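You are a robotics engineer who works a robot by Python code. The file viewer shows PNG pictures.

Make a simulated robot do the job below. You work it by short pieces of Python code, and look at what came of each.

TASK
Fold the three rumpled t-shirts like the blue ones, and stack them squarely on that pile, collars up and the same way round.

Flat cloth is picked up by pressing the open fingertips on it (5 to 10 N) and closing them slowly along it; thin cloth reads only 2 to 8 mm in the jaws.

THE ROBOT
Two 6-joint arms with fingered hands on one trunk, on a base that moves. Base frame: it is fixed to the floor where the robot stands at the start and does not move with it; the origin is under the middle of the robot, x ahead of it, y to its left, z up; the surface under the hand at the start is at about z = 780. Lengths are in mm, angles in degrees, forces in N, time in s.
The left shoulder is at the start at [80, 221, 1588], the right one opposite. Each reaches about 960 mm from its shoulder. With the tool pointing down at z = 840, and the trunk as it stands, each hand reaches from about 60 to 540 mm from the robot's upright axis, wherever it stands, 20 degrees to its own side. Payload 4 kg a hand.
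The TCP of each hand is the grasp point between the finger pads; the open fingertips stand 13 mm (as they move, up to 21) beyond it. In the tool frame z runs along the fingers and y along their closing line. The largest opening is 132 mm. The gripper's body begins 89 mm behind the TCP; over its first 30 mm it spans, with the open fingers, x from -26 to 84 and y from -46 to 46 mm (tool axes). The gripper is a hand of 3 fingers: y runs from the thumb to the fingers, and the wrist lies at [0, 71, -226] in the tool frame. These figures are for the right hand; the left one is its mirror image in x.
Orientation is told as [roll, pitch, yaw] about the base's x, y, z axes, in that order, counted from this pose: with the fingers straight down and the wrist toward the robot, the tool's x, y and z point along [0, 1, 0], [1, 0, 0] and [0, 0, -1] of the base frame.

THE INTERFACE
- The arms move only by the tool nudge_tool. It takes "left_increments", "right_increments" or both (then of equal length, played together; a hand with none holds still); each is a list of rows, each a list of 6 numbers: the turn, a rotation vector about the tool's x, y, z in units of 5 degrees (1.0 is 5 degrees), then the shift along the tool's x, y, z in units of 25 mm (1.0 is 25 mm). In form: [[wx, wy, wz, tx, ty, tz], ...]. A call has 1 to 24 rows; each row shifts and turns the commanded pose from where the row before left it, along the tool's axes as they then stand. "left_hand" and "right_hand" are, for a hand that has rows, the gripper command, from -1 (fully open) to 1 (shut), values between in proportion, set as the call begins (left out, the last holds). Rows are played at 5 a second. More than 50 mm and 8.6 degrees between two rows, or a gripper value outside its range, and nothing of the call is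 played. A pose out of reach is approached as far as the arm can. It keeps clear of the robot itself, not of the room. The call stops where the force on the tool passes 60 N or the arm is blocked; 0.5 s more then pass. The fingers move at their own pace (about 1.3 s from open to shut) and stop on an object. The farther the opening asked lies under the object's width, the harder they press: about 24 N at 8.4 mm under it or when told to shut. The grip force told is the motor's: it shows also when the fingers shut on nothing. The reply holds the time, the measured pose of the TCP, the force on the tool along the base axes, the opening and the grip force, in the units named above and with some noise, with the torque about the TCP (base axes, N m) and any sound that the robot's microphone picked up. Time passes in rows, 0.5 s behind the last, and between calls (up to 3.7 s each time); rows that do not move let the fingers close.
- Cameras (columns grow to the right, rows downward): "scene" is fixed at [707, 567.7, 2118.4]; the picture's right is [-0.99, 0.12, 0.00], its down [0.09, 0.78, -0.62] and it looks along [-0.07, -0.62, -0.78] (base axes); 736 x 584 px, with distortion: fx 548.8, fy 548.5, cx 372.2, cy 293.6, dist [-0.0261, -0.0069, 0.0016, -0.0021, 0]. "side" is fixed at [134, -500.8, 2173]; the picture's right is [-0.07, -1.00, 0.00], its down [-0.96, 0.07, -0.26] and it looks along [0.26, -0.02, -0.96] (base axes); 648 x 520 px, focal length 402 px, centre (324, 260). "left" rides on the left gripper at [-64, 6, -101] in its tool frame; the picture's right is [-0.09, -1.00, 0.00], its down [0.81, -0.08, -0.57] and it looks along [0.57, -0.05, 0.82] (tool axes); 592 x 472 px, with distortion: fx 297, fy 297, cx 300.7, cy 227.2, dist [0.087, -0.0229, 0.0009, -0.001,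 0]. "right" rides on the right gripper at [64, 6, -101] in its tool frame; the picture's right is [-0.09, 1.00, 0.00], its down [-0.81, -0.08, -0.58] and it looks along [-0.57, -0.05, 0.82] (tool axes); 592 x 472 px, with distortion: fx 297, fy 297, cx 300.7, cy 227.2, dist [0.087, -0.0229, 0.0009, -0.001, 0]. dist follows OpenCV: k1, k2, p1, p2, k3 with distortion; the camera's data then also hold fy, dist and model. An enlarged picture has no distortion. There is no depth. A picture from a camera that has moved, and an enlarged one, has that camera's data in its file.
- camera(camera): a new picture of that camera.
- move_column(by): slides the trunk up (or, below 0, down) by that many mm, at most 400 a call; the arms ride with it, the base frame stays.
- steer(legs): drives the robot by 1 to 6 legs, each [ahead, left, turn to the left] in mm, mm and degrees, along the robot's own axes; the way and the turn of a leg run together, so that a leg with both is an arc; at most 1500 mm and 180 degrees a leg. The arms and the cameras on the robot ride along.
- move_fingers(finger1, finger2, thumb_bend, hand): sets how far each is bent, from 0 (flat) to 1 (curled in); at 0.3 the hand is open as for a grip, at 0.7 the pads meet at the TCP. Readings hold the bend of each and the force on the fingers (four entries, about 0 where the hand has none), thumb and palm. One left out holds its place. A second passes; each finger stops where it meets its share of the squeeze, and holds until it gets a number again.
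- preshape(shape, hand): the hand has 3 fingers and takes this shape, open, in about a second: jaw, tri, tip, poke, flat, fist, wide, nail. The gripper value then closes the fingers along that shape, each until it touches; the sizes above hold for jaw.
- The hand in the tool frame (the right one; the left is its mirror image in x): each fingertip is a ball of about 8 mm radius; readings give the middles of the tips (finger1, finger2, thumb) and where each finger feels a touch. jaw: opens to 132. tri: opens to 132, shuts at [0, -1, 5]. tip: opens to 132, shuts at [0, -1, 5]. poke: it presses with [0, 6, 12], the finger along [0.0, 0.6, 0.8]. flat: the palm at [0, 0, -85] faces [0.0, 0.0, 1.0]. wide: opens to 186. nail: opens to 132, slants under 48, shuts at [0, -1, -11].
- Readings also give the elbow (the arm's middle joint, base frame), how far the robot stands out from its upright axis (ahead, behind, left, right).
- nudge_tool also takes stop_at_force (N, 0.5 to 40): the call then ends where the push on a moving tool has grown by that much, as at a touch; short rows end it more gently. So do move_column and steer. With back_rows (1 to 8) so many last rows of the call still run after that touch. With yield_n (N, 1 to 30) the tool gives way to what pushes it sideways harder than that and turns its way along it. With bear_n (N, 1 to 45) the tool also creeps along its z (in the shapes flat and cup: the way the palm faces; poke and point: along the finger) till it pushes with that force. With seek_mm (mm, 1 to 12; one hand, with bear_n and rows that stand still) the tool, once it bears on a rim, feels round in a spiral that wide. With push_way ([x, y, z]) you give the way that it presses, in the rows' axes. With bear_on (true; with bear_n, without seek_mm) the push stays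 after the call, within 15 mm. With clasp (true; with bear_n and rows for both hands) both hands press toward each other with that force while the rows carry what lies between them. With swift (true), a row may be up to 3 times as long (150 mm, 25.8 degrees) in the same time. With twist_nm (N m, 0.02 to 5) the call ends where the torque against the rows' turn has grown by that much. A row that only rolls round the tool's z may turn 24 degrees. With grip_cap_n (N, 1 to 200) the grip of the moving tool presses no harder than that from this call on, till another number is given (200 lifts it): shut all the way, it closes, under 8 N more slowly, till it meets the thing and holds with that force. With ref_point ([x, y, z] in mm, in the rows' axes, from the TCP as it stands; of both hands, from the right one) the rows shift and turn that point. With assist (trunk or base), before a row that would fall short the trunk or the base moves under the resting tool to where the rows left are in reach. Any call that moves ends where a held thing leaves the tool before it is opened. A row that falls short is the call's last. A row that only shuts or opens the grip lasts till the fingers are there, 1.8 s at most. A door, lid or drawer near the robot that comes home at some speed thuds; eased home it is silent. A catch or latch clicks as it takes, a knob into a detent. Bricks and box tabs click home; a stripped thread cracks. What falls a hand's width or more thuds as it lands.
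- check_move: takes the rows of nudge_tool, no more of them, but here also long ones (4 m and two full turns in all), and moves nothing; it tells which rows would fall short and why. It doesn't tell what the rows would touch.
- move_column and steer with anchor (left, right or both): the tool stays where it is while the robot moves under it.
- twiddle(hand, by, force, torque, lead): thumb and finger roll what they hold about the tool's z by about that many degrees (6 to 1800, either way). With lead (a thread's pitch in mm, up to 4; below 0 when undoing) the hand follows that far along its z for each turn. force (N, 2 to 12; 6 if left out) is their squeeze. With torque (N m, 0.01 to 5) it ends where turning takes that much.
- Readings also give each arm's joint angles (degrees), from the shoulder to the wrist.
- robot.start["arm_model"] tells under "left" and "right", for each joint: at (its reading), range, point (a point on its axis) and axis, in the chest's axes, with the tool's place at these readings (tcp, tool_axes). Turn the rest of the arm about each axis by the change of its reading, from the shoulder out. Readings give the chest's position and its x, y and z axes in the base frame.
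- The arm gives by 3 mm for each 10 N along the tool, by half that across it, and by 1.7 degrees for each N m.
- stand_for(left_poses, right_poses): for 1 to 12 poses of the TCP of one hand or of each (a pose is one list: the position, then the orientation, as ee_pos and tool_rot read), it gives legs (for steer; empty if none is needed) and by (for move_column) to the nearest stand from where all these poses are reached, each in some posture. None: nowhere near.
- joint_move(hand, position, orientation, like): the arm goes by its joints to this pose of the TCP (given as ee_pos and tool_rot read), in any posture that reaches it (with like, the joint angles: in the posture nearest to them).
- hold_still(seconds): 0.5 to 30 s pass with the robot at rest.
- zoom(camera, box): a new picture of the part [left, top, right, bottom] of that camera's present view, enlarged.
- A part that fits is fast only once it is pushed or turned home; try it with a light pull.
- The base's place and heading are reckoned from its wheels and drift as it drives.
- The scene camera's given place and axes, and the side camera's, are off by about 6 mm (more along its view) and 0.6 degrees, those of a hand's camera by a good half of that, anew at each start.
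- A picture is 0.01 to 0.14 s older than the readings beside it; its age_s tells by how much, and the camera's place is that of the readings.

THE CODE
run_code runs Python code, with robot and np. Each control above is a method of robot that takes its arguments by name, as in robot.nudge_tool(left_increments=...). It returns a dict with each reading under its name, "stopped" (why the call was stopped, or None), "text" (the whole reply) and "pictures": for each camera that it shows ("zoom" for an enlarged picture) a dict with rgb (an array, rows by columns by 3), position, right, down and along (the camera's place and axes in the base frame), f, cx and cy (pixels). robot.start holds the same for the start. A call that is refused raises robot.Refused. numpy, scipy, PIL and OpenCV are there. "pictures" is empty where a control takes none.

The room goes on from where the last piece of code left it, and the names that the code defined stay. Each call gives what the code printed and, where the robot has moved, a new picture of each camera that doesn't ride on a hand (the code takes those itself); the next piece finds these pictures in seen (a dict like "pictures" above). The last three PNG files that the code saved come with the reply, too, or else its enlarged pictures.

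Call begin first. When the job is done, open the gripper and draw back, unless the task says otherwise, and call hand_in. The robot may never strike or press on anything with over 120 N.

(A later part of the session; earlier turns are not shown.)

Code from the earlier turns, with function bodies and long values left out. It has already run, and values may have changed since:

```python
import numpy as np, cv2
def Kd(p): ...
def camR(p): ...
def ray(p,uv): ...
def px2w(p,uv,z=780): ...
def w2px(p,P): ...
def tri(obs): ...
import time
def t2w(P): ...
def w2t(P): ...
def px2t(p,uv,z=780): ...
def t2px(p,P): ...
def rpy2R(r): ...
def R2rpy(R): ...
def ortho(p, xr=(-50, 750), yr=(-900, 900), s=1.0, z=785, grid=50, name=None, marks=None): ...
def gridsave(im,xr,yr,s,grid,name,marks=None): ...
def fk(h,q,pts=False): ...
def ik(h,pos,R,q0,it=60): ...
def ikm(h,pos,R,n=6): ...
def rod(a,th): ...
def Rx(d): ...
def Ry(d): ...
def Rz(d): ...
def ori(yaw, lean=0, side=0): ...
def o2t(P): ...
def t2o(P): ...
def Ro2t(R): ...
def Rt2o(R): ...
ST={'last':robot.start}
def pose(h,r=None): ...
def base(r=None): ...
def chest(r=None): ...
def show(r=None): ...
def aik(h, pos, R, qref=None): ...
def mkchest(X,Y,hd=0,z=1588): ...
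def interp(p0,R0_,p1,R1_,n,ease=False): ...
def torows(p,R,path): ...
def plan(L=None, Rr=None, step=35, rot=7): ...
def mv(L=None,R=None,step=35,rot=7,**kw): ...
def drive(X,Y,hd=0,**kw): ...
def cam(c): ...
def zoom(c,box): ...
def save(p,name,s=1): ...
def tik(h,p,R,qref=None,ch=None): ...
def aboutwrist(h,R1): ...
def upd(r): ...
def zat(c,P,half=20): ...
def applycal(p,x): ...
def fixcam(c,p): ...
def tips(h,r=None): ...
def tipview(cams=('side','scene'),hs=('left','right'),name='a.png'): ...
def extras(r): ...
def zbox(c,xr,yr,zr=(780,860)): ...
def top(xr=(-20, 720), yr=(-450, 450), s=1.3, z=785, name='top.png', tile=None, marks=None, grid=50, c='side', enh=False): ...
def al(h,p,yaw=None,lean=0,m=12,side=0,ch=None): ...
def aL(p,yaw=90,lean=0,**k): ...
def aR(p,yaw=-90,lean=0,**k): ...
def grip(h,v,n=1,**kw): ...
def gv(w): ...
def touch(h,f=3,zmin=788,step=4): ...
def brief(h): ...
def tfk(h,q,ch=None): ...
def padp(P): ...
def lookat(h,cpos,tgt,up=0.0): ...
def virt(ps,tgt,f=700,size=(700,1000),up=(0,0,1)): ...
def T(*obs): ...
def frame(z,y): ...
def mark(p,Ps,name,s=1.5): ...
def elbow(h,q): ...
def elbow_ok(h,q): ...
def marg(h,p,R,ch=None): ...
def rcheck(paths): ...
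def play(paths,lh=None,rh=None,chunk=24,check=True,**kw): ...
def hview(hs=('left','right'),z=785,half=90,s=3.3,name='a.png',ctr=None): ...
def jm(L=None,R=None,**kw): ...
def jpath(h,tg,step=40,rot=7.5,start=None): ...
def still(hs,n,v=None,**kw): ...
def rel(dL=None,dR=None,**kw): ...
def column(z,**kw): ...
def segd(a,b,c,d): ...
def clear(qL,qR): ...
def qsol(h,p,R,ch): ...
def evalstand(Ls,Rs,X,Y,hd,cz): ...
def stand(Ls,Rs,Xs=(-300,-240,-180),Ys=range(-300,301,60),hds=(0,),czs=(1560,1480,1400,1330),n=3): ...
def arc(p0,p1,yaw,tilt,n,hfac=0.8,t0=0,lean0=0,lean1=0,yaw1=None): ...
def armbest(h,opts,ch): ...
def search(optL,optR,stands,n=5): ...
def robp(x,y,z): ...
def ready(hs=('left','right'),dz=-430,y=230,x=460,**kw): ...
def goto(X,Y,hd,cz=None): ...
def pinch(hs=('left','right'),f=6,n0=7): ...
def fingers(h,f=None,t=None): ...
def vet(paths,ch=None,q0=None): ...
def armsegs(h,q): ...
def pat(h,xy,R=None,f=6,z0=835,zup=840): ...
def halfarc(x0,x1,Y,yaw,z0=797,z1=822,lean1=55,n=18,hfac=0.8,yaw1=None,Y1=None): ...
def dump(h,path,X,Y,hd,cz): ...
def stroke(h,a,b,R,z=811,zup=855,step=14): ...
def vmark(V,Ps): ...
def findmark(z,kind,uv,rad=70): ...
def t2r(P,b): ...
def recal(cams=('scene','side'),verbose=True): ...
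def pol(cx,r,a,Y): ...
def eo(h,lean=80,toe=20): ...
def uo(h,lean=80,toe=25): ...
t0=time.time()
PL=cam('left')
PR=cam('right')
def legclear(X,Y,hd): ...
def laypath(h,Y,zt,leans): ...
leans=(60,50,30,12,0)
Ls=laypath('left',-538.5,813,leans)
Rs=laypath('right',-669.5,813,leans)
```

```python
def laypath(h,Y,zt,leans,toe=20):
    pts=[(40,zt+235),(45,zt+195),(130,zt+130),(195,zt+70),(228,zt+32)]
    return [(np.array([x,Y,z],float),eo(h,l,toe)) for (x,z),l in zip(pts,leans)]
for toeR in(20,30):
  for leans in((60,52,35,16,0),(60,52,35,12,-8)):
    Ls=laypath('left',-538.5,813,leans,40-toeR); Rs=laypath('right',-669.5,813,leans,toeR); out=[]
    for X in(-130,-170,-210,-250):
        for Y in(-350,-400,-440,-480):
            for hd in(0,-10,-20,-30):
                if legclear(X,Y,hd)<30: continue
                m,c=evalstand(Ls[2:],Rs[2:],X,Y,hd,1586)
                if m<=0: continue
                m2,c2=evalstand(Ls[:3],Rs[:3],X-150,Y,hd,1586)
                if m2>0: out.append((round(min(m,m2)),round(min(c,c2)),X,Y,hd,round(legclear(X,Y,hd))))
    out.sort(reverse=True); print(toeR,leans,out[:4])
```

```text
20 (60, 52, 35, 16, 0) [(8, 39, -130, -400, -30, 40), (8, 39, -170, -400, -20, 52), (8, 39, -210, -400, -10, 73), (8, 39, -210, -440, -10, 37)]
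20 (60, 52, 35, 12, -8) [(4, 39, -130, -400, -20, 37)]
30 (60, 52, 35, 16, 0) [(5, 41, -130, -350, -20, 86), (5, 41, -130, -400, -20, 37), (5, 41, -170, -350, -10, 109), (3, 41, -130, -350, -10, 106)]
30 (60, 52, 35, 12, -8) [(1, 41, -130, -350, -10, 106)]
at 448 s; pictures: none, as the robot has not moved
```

```python
t0=time.time()
W_=[((10,900),80),((70,975),70),((130,1030),62),((120,1075),62)]
mv(L=[([x,74,z],eo('left',l)) for (x,z),l in W_],R=[([x,-58.5,z],eo('right',l)) for (x,z),l in W_],step=26)
column(1588,anchor='both'); show(); print(time.time()-t0)
save(zbox('scene',(60,180),(-100,110),(830,1090)),'b.png',1.2)
PL=cam('left'); PR=cam('right'); save(np.hstack([PL['rgb'],PR['rgb']]),'a.png')
```

```text
t=455.2 stopped: None base [-5.425e+02  3.290e+01  2.000e-01] chestz 1586.0
  left [ 118.3   74.5 1076. ] rpy [-20. -62.  -0.] F [-0.3 -0.1 -0.1] w 0.0 g 11.9 q [-14   8  92  10 -76  -3]
  right [ 119.5  -58.7 1075. ] rpy [ 20. -62.   0.] F [-0.2  0.9 -0.3] w 0.0 g 12.5 q [ -7   6  94  12 -78  -9]
115.11810803413391
at 455 s; pictures: scene, side, b.png, a.png
```

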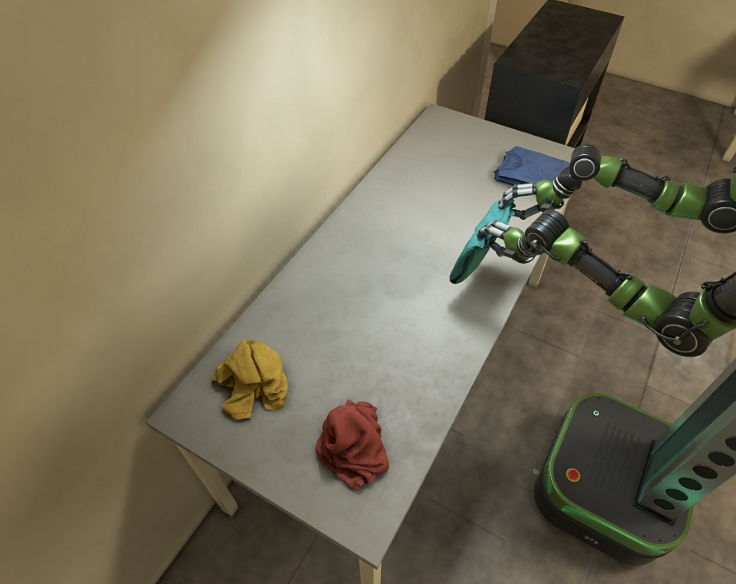

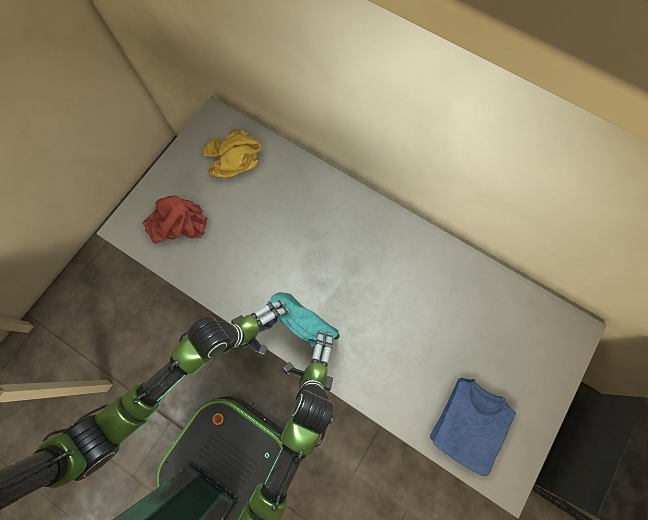

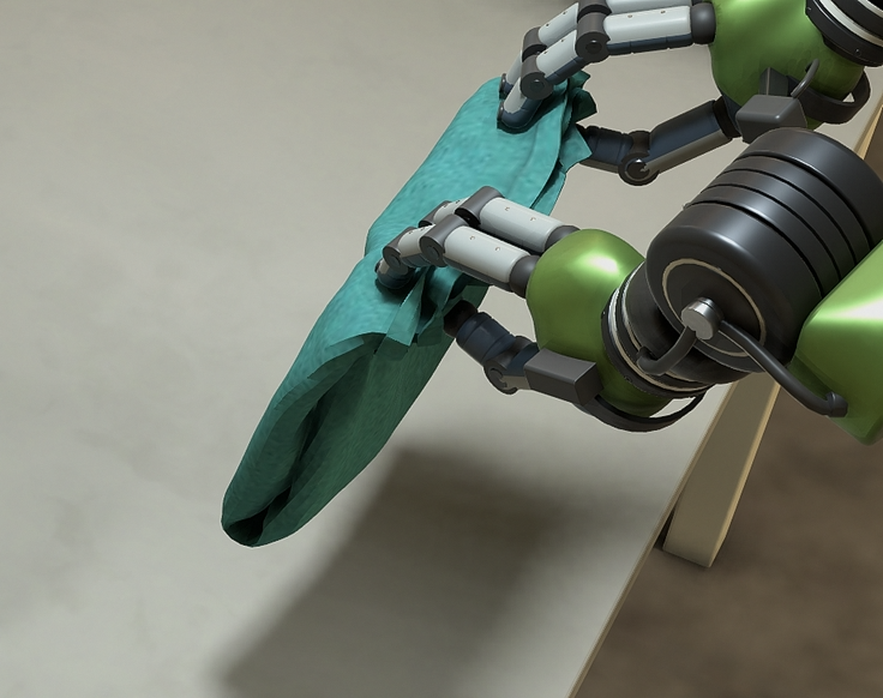

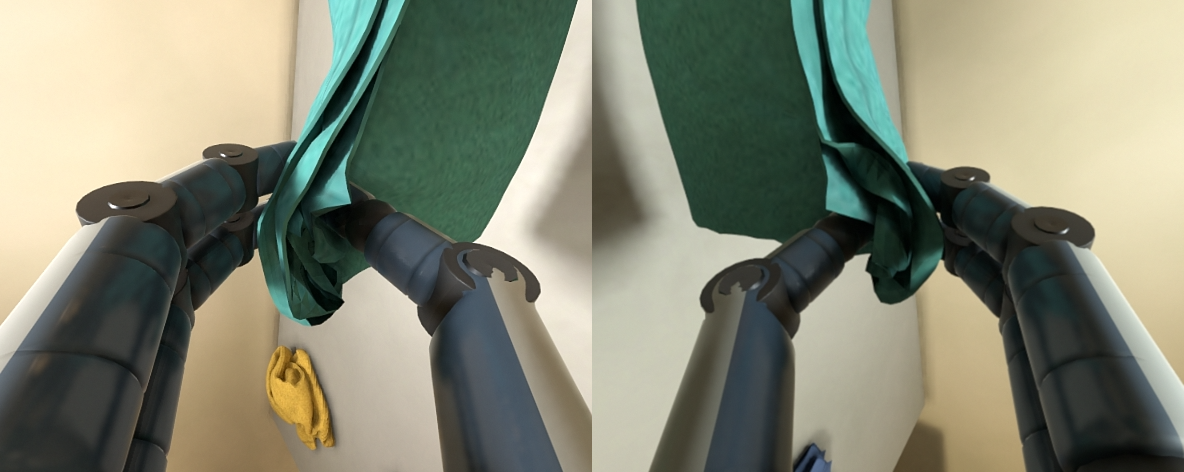

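```python
t0=time.time()
goto(-360,-400,-10); recal(); show()
YL,YR=-538,-670.5
mv(L=([32,YL,1050],eo('left',56)),R=([32,YR,1050],eo('right',56)),step=28); show(); print(time.time()-t0)
zc=zbox('scene',(0,150),(-710,-490),(800,1060)); save(vmark(zc,[[45,y,813] for y in(-505,-550,-600,-650,-700)]+[[45,-505,z] for z in (840,870)]),'b.png',1.2)
```

```text
recal ['red', 'led'] [-12.92  -2.46  -0.38]
t=459.1 stopped: None base [-366.7 -407.1  -10.1] chestz 1584.4
  left [ 287.4 -481.2 1075.3] rpy [-20. -62. -11.] F [ 0.8 -0.3 -0.6] w 0.0 g 12.3 q [-14   8  92  10 -76  -3]
  right [ 265.1 -612.4 1075.7] rpy [ 19. -62. -10.] F [-0.5 -0.4 -1.5] w 0.0 g 12.5 q [ -7   6  94  12 -78  -9]
t=462.4 stopped: None base [-366.7 -407.2  -10.1] chestz 1584.9
  left [  30.9 -540.6 1051.9] rpy [-20. -56.   0.] F [ 0.  -0.4  0.1] w 0.0 g 11.9 q [-51 -13 112  -5 -79  46]
  right [  30.5 -671.1 1049.3] rpy [ 20. -56.  -0.] F [-0.4  0.1 -0.6] w 0.0 g 11.8 q [ 17 -21 118  20 -91 -40]
119.15867280960083
at 463 s; pictures: scene, side, b.png
```

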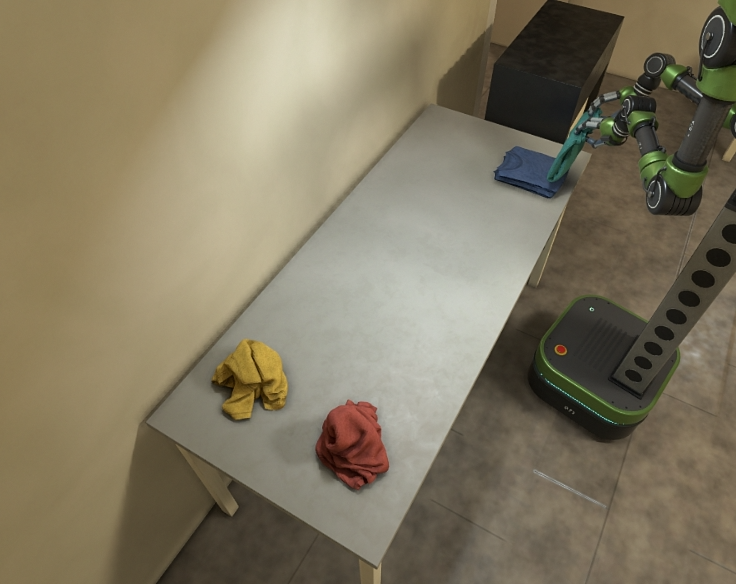

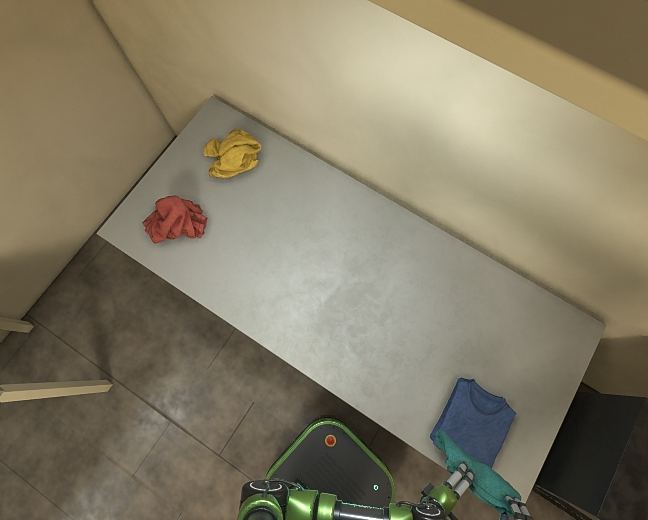

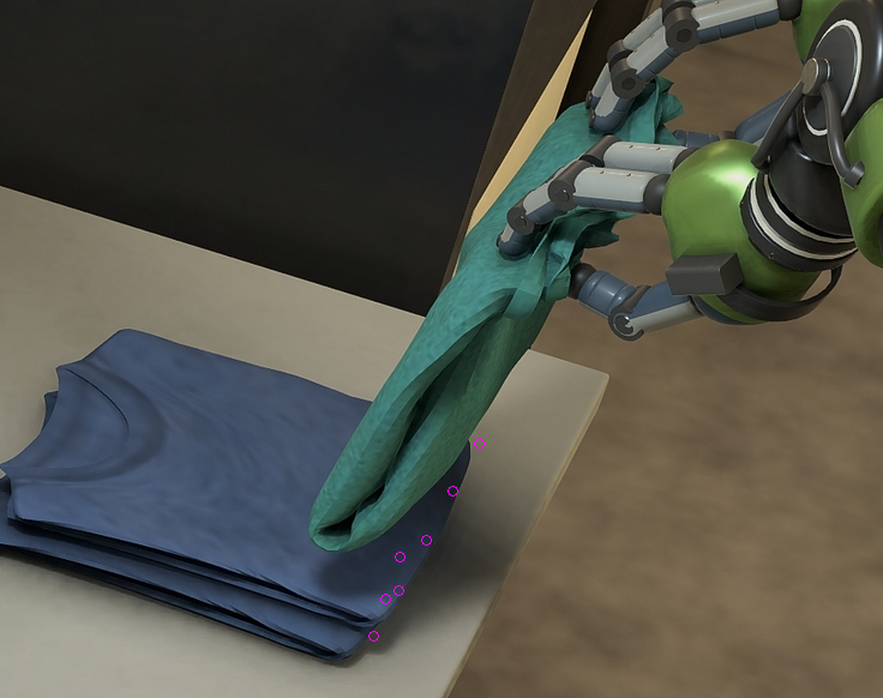

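```python
t0=time.time()
W_=[((12,1030),53),((12,1003),50),((60,992),44),((125,962),36)]
mv(L=[([x,YL,z],eo('left',l)) for (x,z),l in W_],R=[([x,YR,z],eo('right',l)) for (x,z),l in W_],step=18); show(); print(time.time()-t0)
zc=zbox('scene',(0,250),(-710,-490),(800,980)); save(vmark(zc,[[45,y,813] for y in(-505,-550,-600,-650,-700)]),'b.png',1.2)
```

```text
t=466.4 stopped: None base [-366.7 -407.2  -10.1] chestz 1584.3
  left [ 126.  -537.   962.5] rpy [-20. -36.  -0.] F [-0.4  0.5 -0.9] w 0.0 g 11.8 q [-30   3  87  15 -85  27]
  right [ 126.6 -671.7  962.1] rpy [ 20. -36.   0.] F [ 0.2 -0.6 -1.2] w 0.0 g 12.3 q [   6    3   88   13 -100  -28]
54.1056170463562
at 467 s; pictures: scene, side, b.png
```

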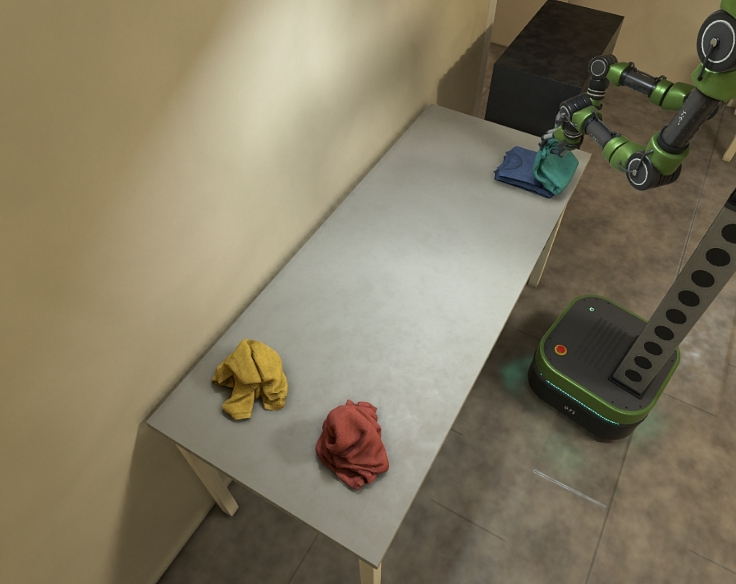

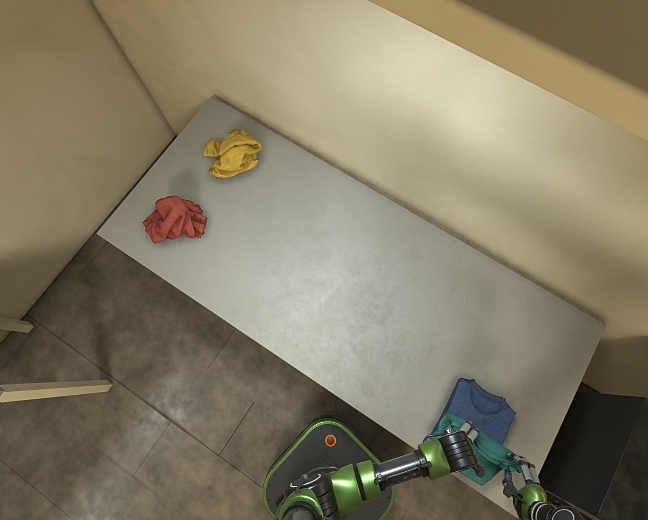

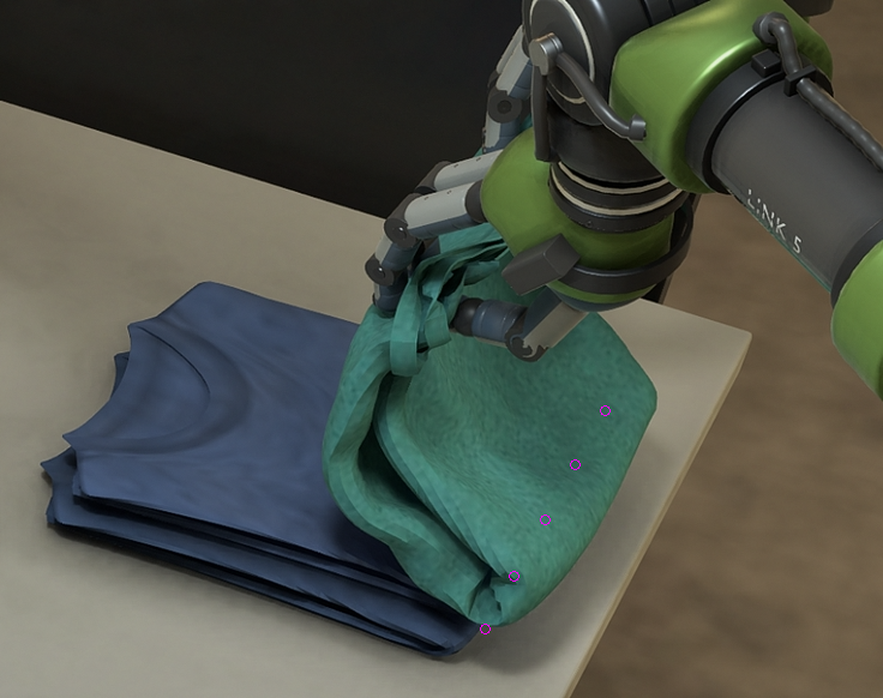

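```python
t0=time.time()
b=base(); d=Rz(-b[2])@np.array([-210-b[0],-400-b[1],0]); upd(robot.steer(legs=[[float(d[0]),float(d[1]),0]],anchor='both')); recal(); show()
W_=[((178,920),26),((210,878),14),((222,858),6)]
mv(L=[([x,YL,z],eo('left',l)) for (x,z),l in W_],R=[([x,YR,z],eo('right',l)) for (x,z),l in W_],step=16,rot=5); show(); print(time.time()-t0)
zc=zbox('scene',(20,290),(-710,-490),(800,880)); save(vmark(zc,[[45,y,813] for y in(-505,-550,-600,-650,-700)]),'b.png',1.2)
top((0,330),(-760,-440),2.2,name='a.png',z=825)
```

```text
recal ['red', 'led'] [-1.81 -2.1   0.03]
t=470.2 stopped: None base [-209.9 -402.9  -10.2] chestz 1585.2
  left [ 125.7 -538.9  962.4] rpy [-20. -36.  -0.] F [-0.1  0.2 -0.1] w 0.0 g 11.9 q [-50 -12 102  12 -80  47]
  right [ 124.  -673.2  962.8] rpy [ 20. -36.   0.] F [-0.2 -0.2  0.1] w 0.0 g 12.0 q [  17  -19  108   11 -101  -39]
t=473.0 stopped: None base [-210.1 -402.8  -10.2] chestz 1584.9
  left [ 221.  -537.4  856.7] rpy [-20.  -6.  -0.] F [-0.7  0.4  0.9] w 0.0 g 12.2 q [-26  16  53  33 -90  21]
  right [ 222.4 -670.6  856.8] rpy [20. -6.  0.] F [-0.7  0.2  1.4] w 0.0 g 11.8 q [   4   18   51    7 -106  -23]
107.26957654953003
at 473 s; pictures: scene, side, b.png, a.png
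```

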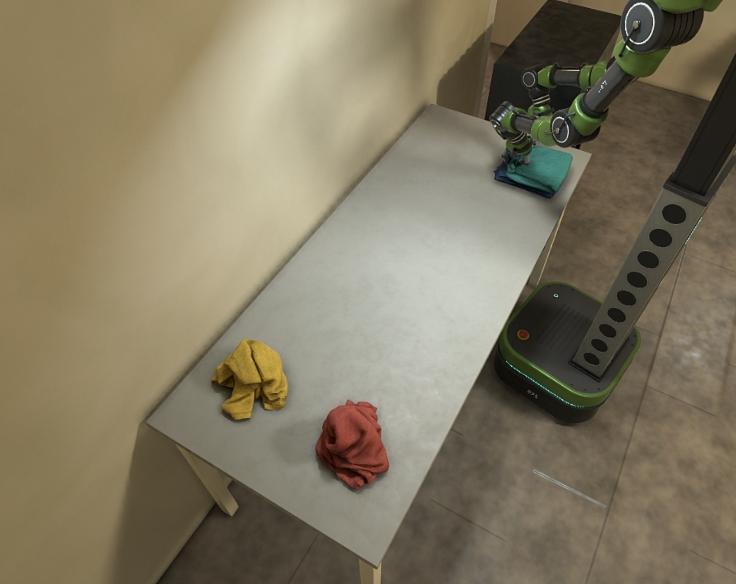

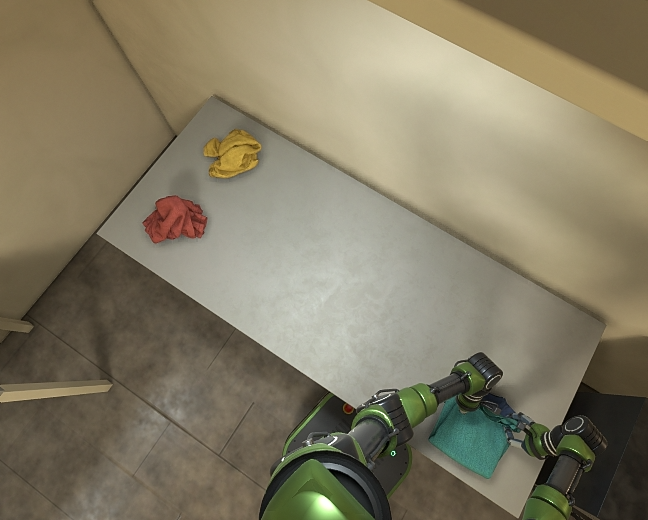

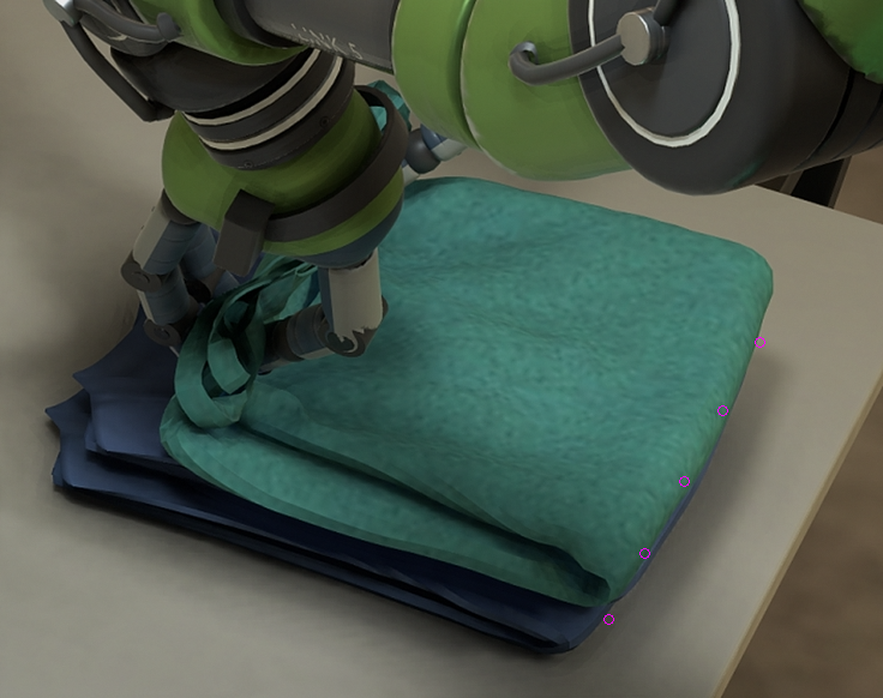

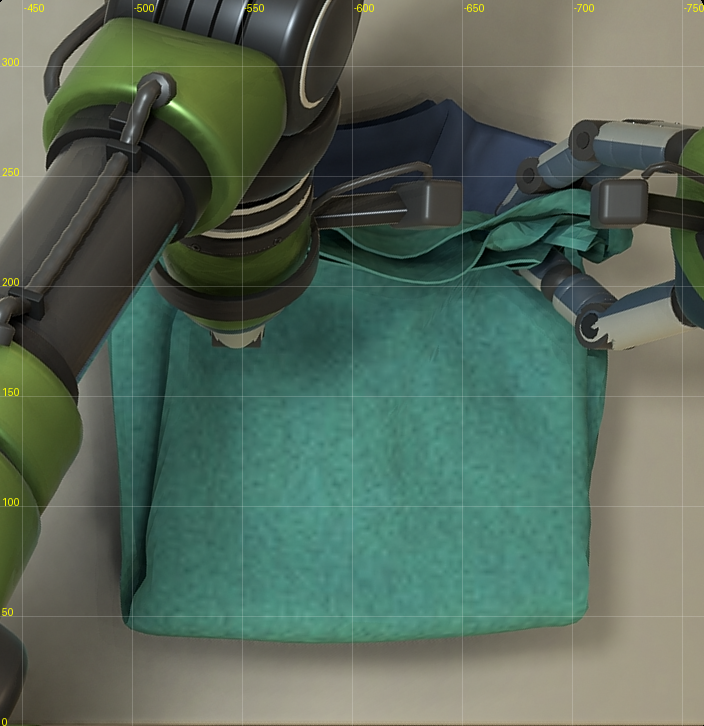

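```python
t0=time.time()
mv(L=([229,YL+2,851],eo('left',0)),R=([229,YR+2,851],eo('right',0)),step=8,rot=4)
# open while advancing so that the thumbs stay about where they are, then sweep on
mv(L=[([239,YL+2,851],None),([250,YL+2,852],None),([261,YL+2,853],None)],R=[([239,YR+2,851],None),([250,YR+2,852],None),([261,YR+2,853],None)],lh=gv(64),rh=gv(64)); show(); print(time.time()-t0)
zc=zbox('scene',(20,320),(-710,-490),(800,880)); save(zc,'b.png',1.2)
save(np.hstack([cam('left')['rgb'],cam('right')['rgb']]),'a.png')
```

```text
VET right row 1 out of reach [ 250. -668.  852.]
Traceback (most recent call last):
  File "code111", line 5, in <module>
    mv(L=[([239,YL+2,851],None),([250,YL+2,852],None),([261,YL+2,853],None)],R=[([239,YR+2,851],None),([250,YR+2,852],None),([261,YR+2,853],None)],lh=gv(64),rh=gv(64)); show(); print(time.time()-t0)
    ~~^^^^^^^^^^^^^^^^^^^^^^^^^^^^^^^^^^^^^^^^^^^^^^^^^^^^^^^^^^^^^^^^^^^^^^^^^^^^^^^^^^^^^^^^^^^^^^^^^^^^^^^^^^^^^^^^^^^^^^^^^^^^^^^^^^^^^^^^^^^^^^^^^^^^^^^^^^^^^^^^^
  File "code32", line 39, in play
    if check and not (vet(paths) and rcheck(paths)): raise Exception('vet failed')
                                                     ^^^^^^^^^^^^^^^^^^^^^^^^^^^^^
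Exception: vet failed
at 475 s; pictures: scene, side
```

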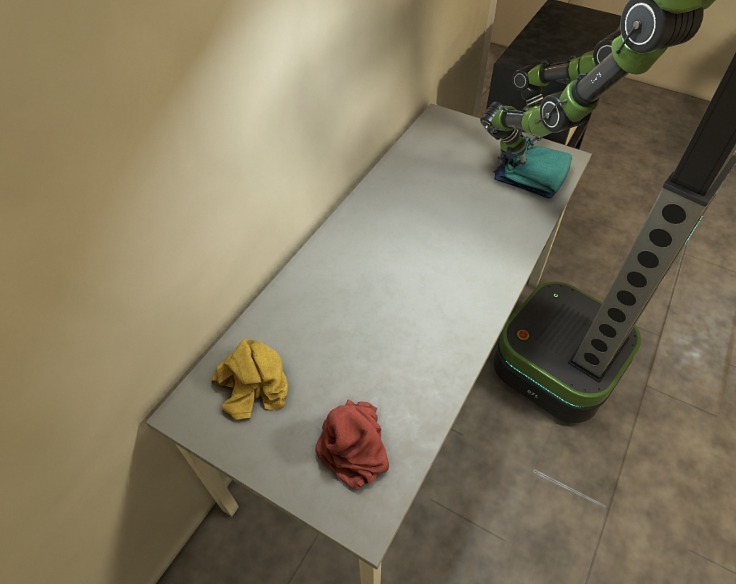

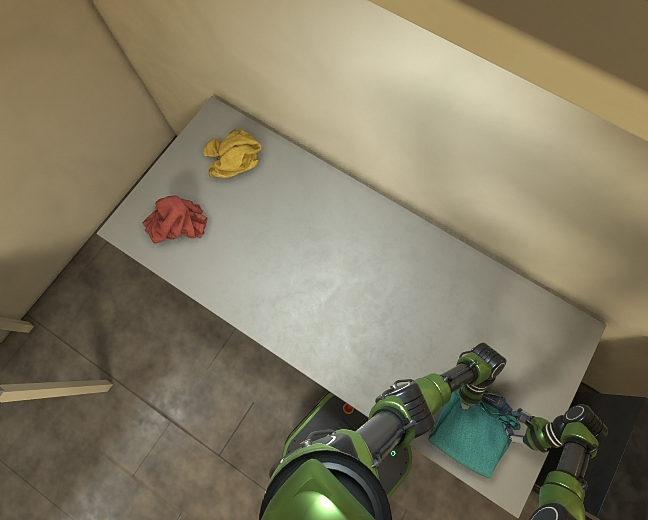

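```python
t0=time.time()
fingers('left',f=0.33,t=0.68); fingers('right',f=0.33,t=0.68)
for h in('left','right'): brief(h); print(tips(h).round())
zc=zbox('scene',(20,320),(-710,-490),(800,880)); save(zc,'b.png',1.2)
save(np.hstack([cam('left')['rgb'],cam('right')['rgb']]),'a.png'); print(time.time()-t0)
```

```text
left t 480.1 [ 228.5 -537.3  850.7] F [-0.3 -0.1  0.7] w 67.4 g 0.0 [0.0, 0.1, 0.1, 0.0, 0.1, 0.0]
[[ 297. -551.  850.]
 [ 298. -526.  842.]
 [ 217. -539.  847.]]
    right t 480.1 [ 227.6 -667.5  851.8] F [-0.2 -0.   0.1] w 60.1 g 0.0 [0.0, 0.0, 0.1, 0.1, 0.1, 0.0]
[[ 289. -653.  849.]
 [ 290. -676.  840.]
 [ 214. -666.  848.]]
151.69244956970215
at 481 s; pictures: scene, side, b.png, a.png
```

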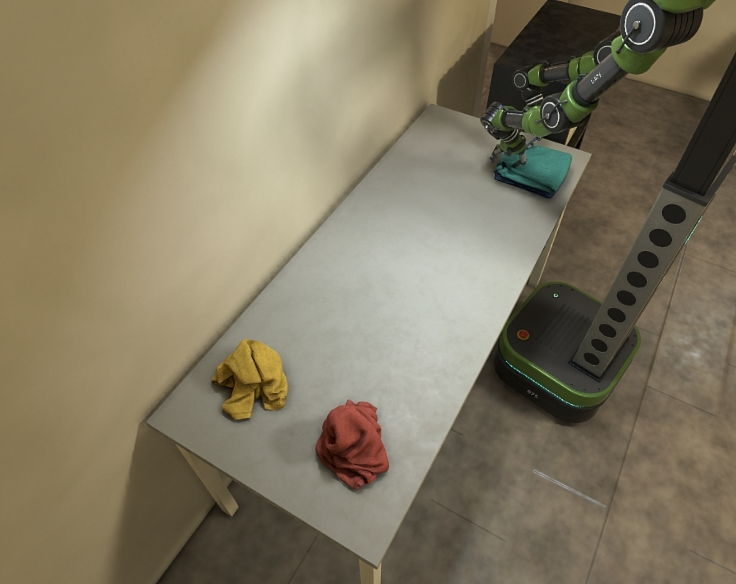

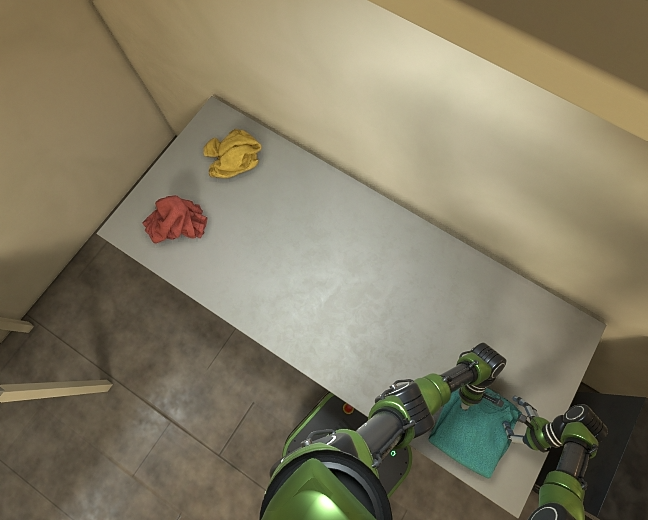

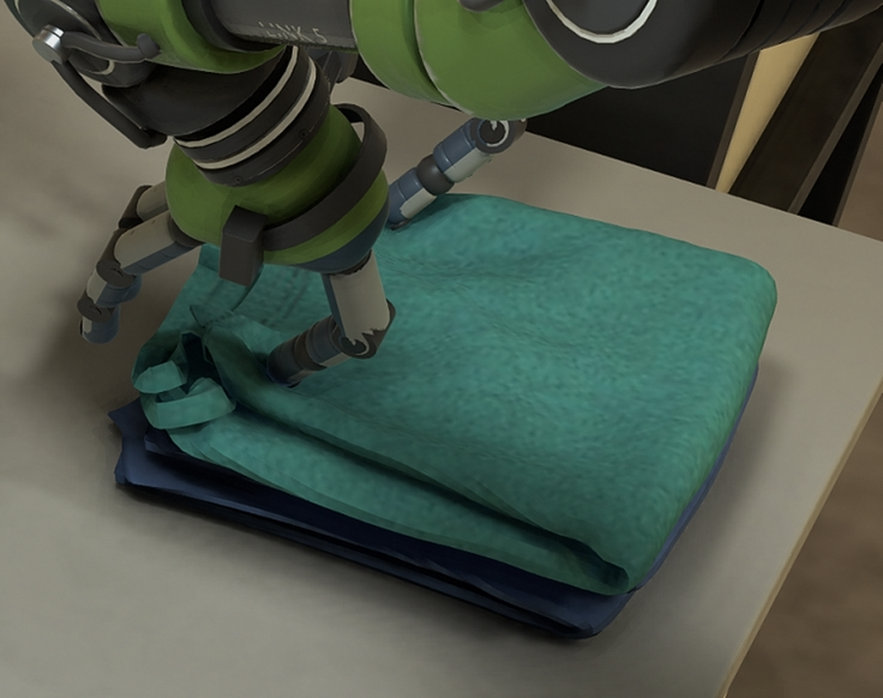

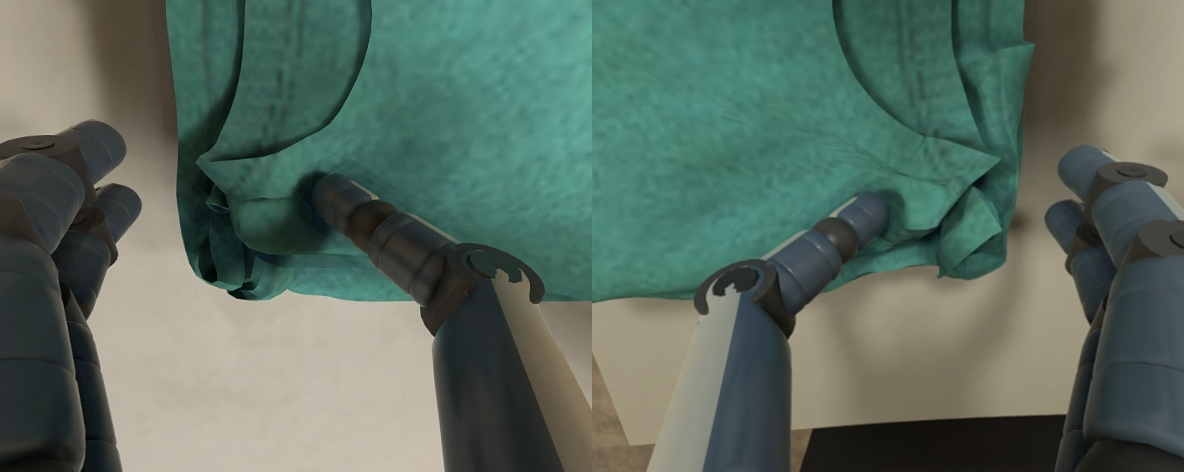

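```python
t0=time.time()
mv(L=[([226,YL+6,890],eo('left',10)),([215,YL+30,950],eo('left',35))],R=[([226,YR-2,890],eo('right',10)),([215,YR-15,950],eo('right',35))],step=30,lh=gv(70),rh=gv(70))
goto(-360,-150,0); ready(); recal(); show(); print(time.time()-t0)
top((0,330),(-760,-440),2.4,name='a.png',z=835)
save(zbox('scene',(20,320),(-710,-490),(780,860)),'b.png',1.3)
```

```text
recal ['red', 'led'] [8.35 5.72 0.02]
t=489.9 stopped: None base [-3.557e+02 -1.470e+02  3.000e-01] chestz 1584.5
  left [ 102.5   87.8 1153.4] rpy [-34.   9. 102.] F [ 0.4 -0.1 -0.4] w 70.3 g 0.0 q [ 19 -18 133  51 -85  83]
  right [ 106.3 -371.5 1155.7] rpy [  34.    8. -102.] F [ 0.4  0.1 -0.1] w 70.6 g 0.0 q [ 18 -18 134  50 -85  84]
30.016578435897827
at 490 s; pictures: scene, side, a.png, b.png
```

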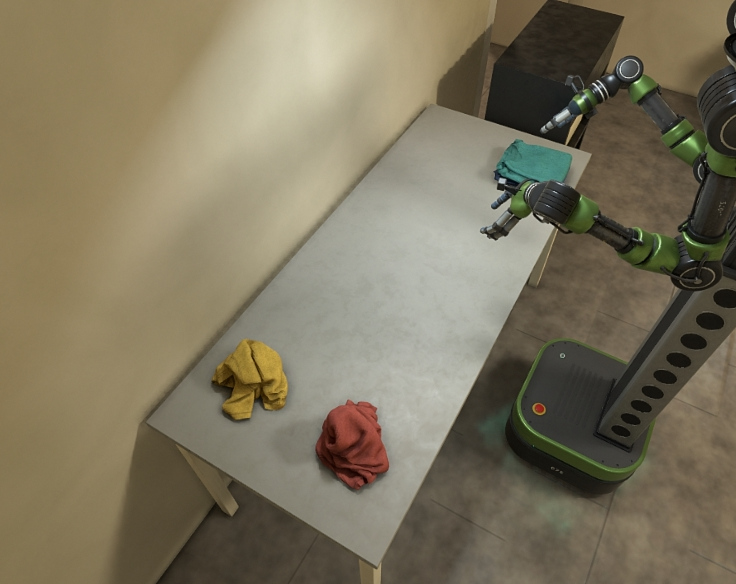

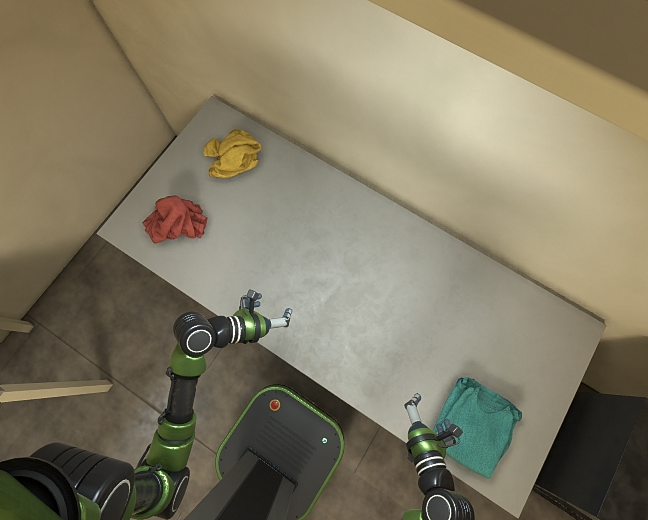

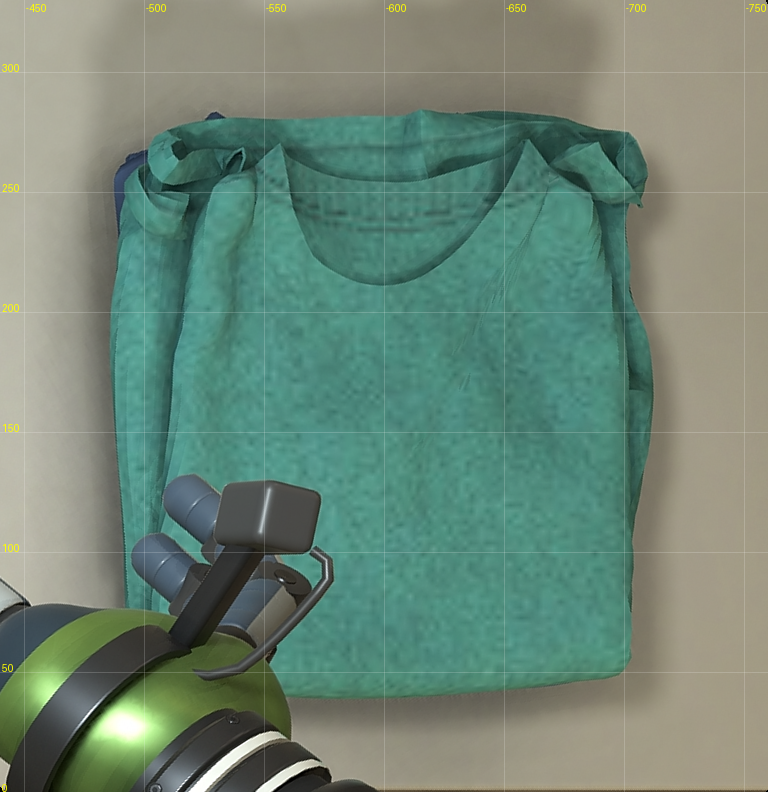

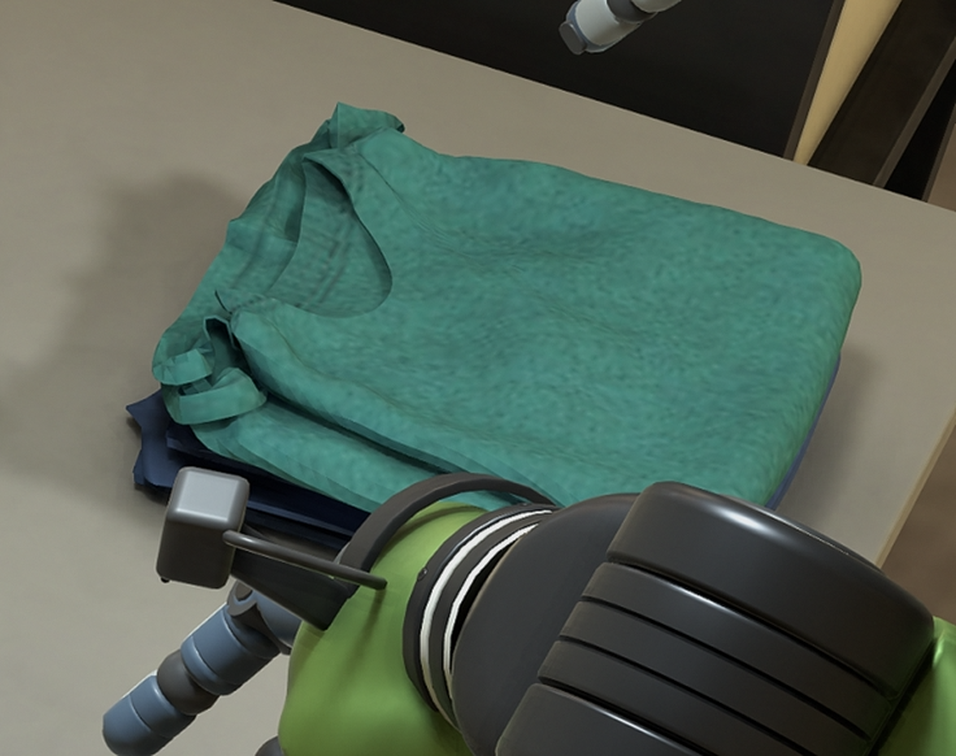

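```python
top((60,680),(480,800),1.7,name='a.png',z=810,enh=True)
zr=zbox('scene',(90,300),(570,760),(780,880)); zy=zbox('scene',(440,650),(510,700),(780,880))
save(zr,'b.png',1.2); save(zy,'c.png',1.2)
```

```text
at 490 s; pictures: a.png, b.png, c.png
```

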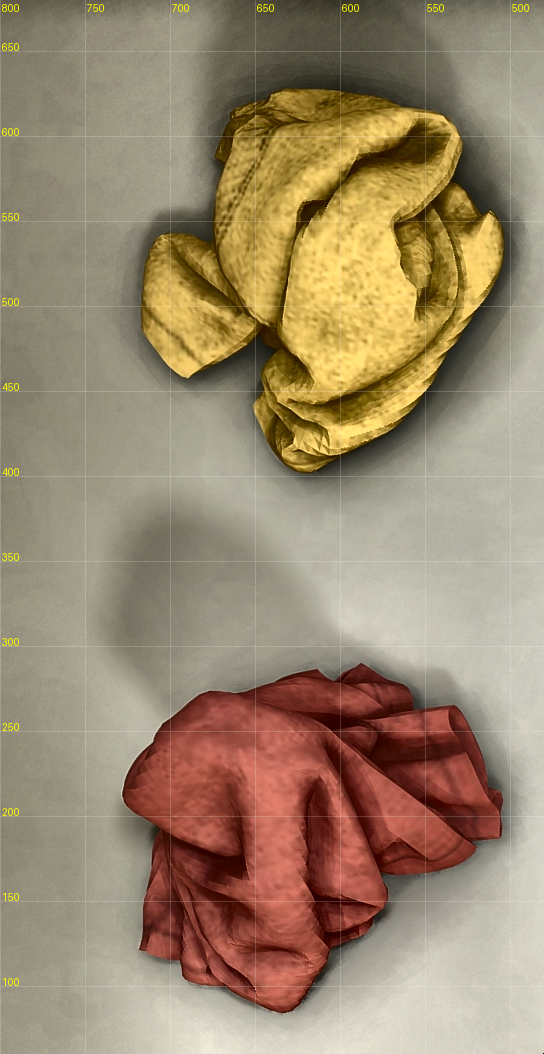

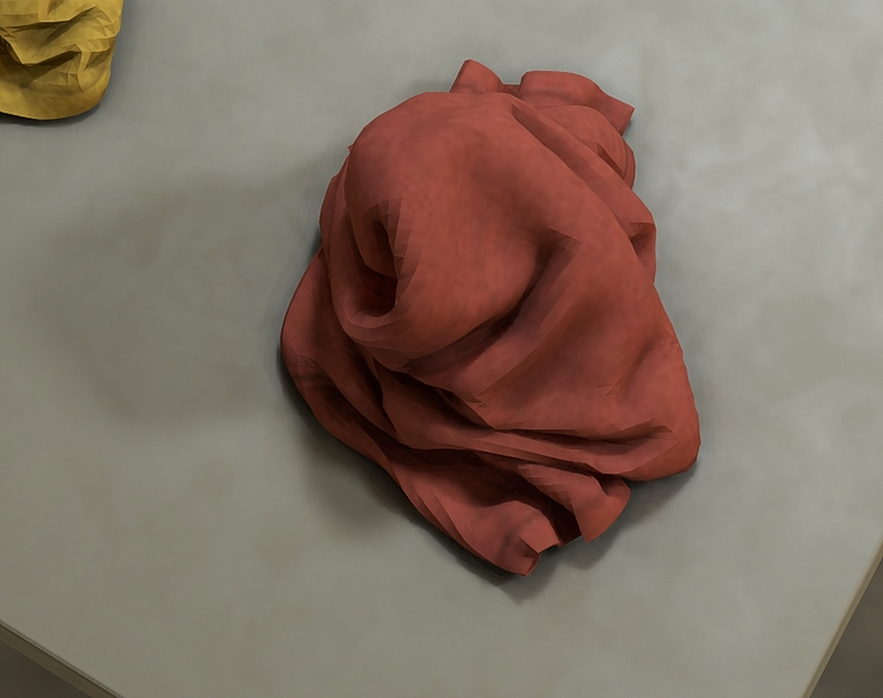

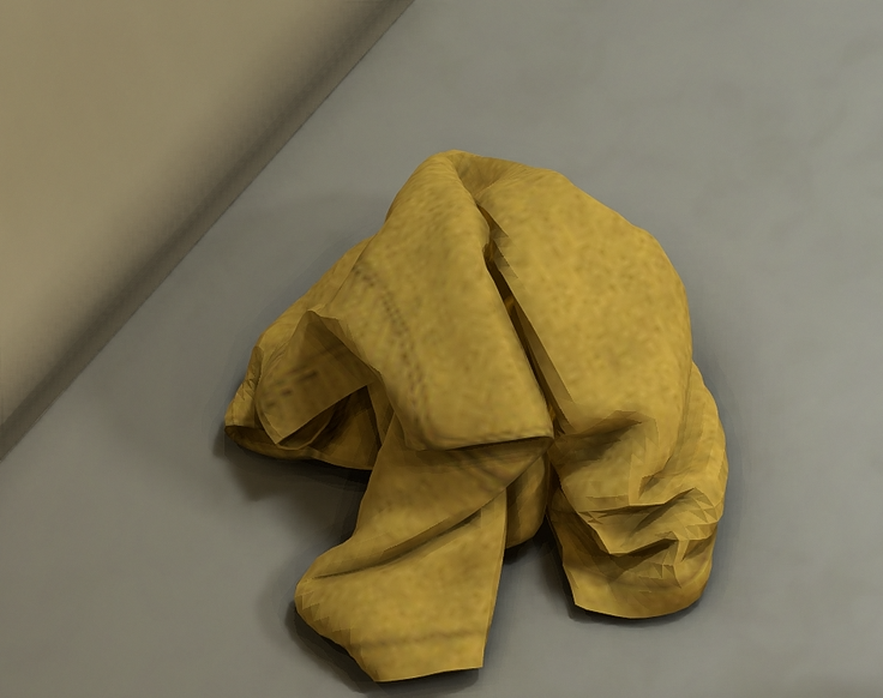

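```python
t0=time.time()
goto(-250,400,0,1480); recal()
jm(L=([228,540,900],ori(150)),lh=gv(60)); mv(L=([228,540,850],None)); show(); print(time.time()-t0)
hview(('left',),z=790,half=110,s=2.7); save(ST['camleft'],'b.png',1.3)
```

```text
recal ['red', 'red'] [ 7.51 -0.86 -0.  ]
t=498.9 stopped: None base [-2.410e+02  4.027e+02  4.000e-01] chestz 1479.8
  left [225.8 540.6 849.7] rpy [  0.  -0. 150.] F [-0.7  0.8  1. ] w 59.3 g 0.1 q [ -8  -8 100  17 -55 153]
  right [ 221.   175.2 1048.7] rpy [  34.    8. -102.] F [-0.1  0.6 -0.3] w 70.6 g 0.1 q [ 18 -18 133  50 -85  84]
18.99679136276245
at 499 s; pictures: scene, side, a.png, b.png
```

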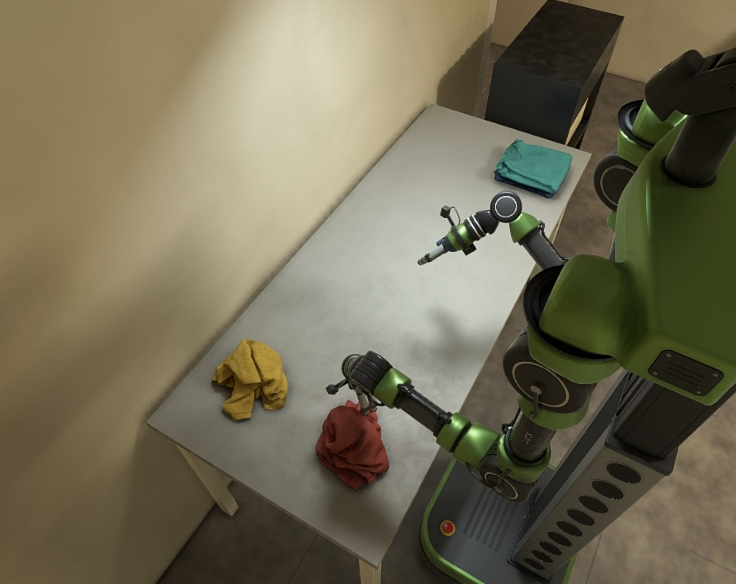

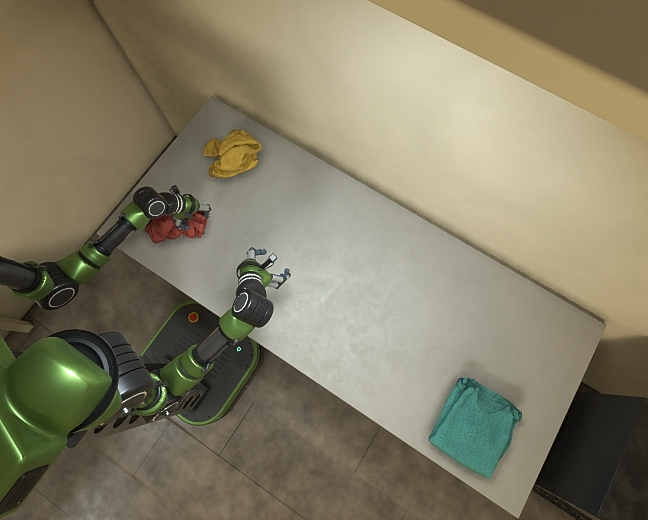

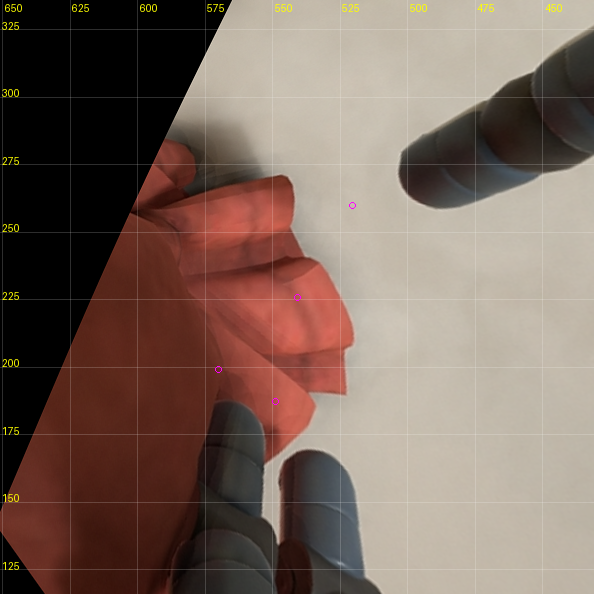

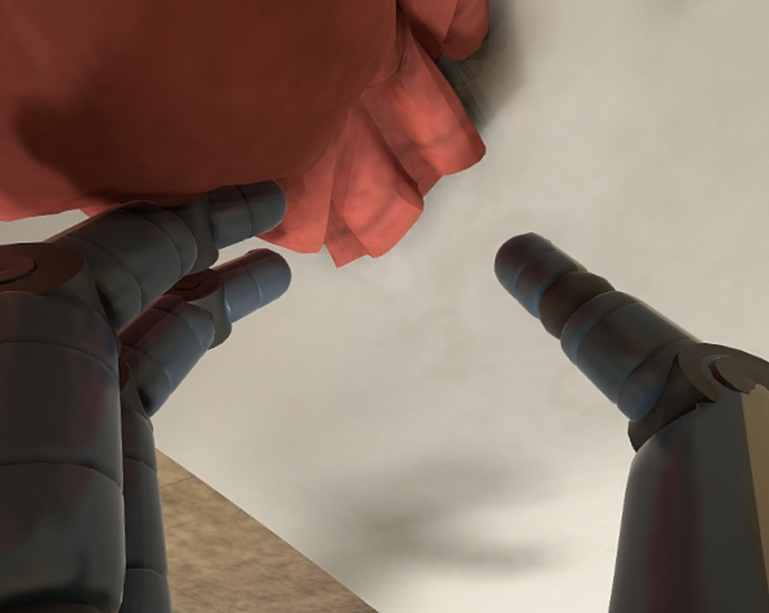

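```python
show()
```

```text
t=498.9 stopped: None base [-2.410e+02  4.027e+02  4.000e-01] chestz 1479.8
  left [225.8 540.6 849.7] rpy [  0.  -0. 150.] F [-0.7  0.8  1. ] w 59.3 g 0.1 q [ -8  -8 100  17 -55 153]
  right [ 221.   175.2 1048.7] rpy [  34.    8. -102.] F [-0.1  0.6 -0.3] w 70.6 g 0.1 q [ 18 -18 133  50 -85  84]
at 499 s; pictures: none, as the robot has not moved
```

```python
top(xr=(20,720),yr=(380,820),s=1.8,name='a.png')
p=cam('left'); save(p,'b.png',1.6)
p=zbox('scene',(40,660),(450,780),(780,880)); save(p,'c.png',1)
```

```text
at 499 s; pictures: a.png, b.png, c.png
```

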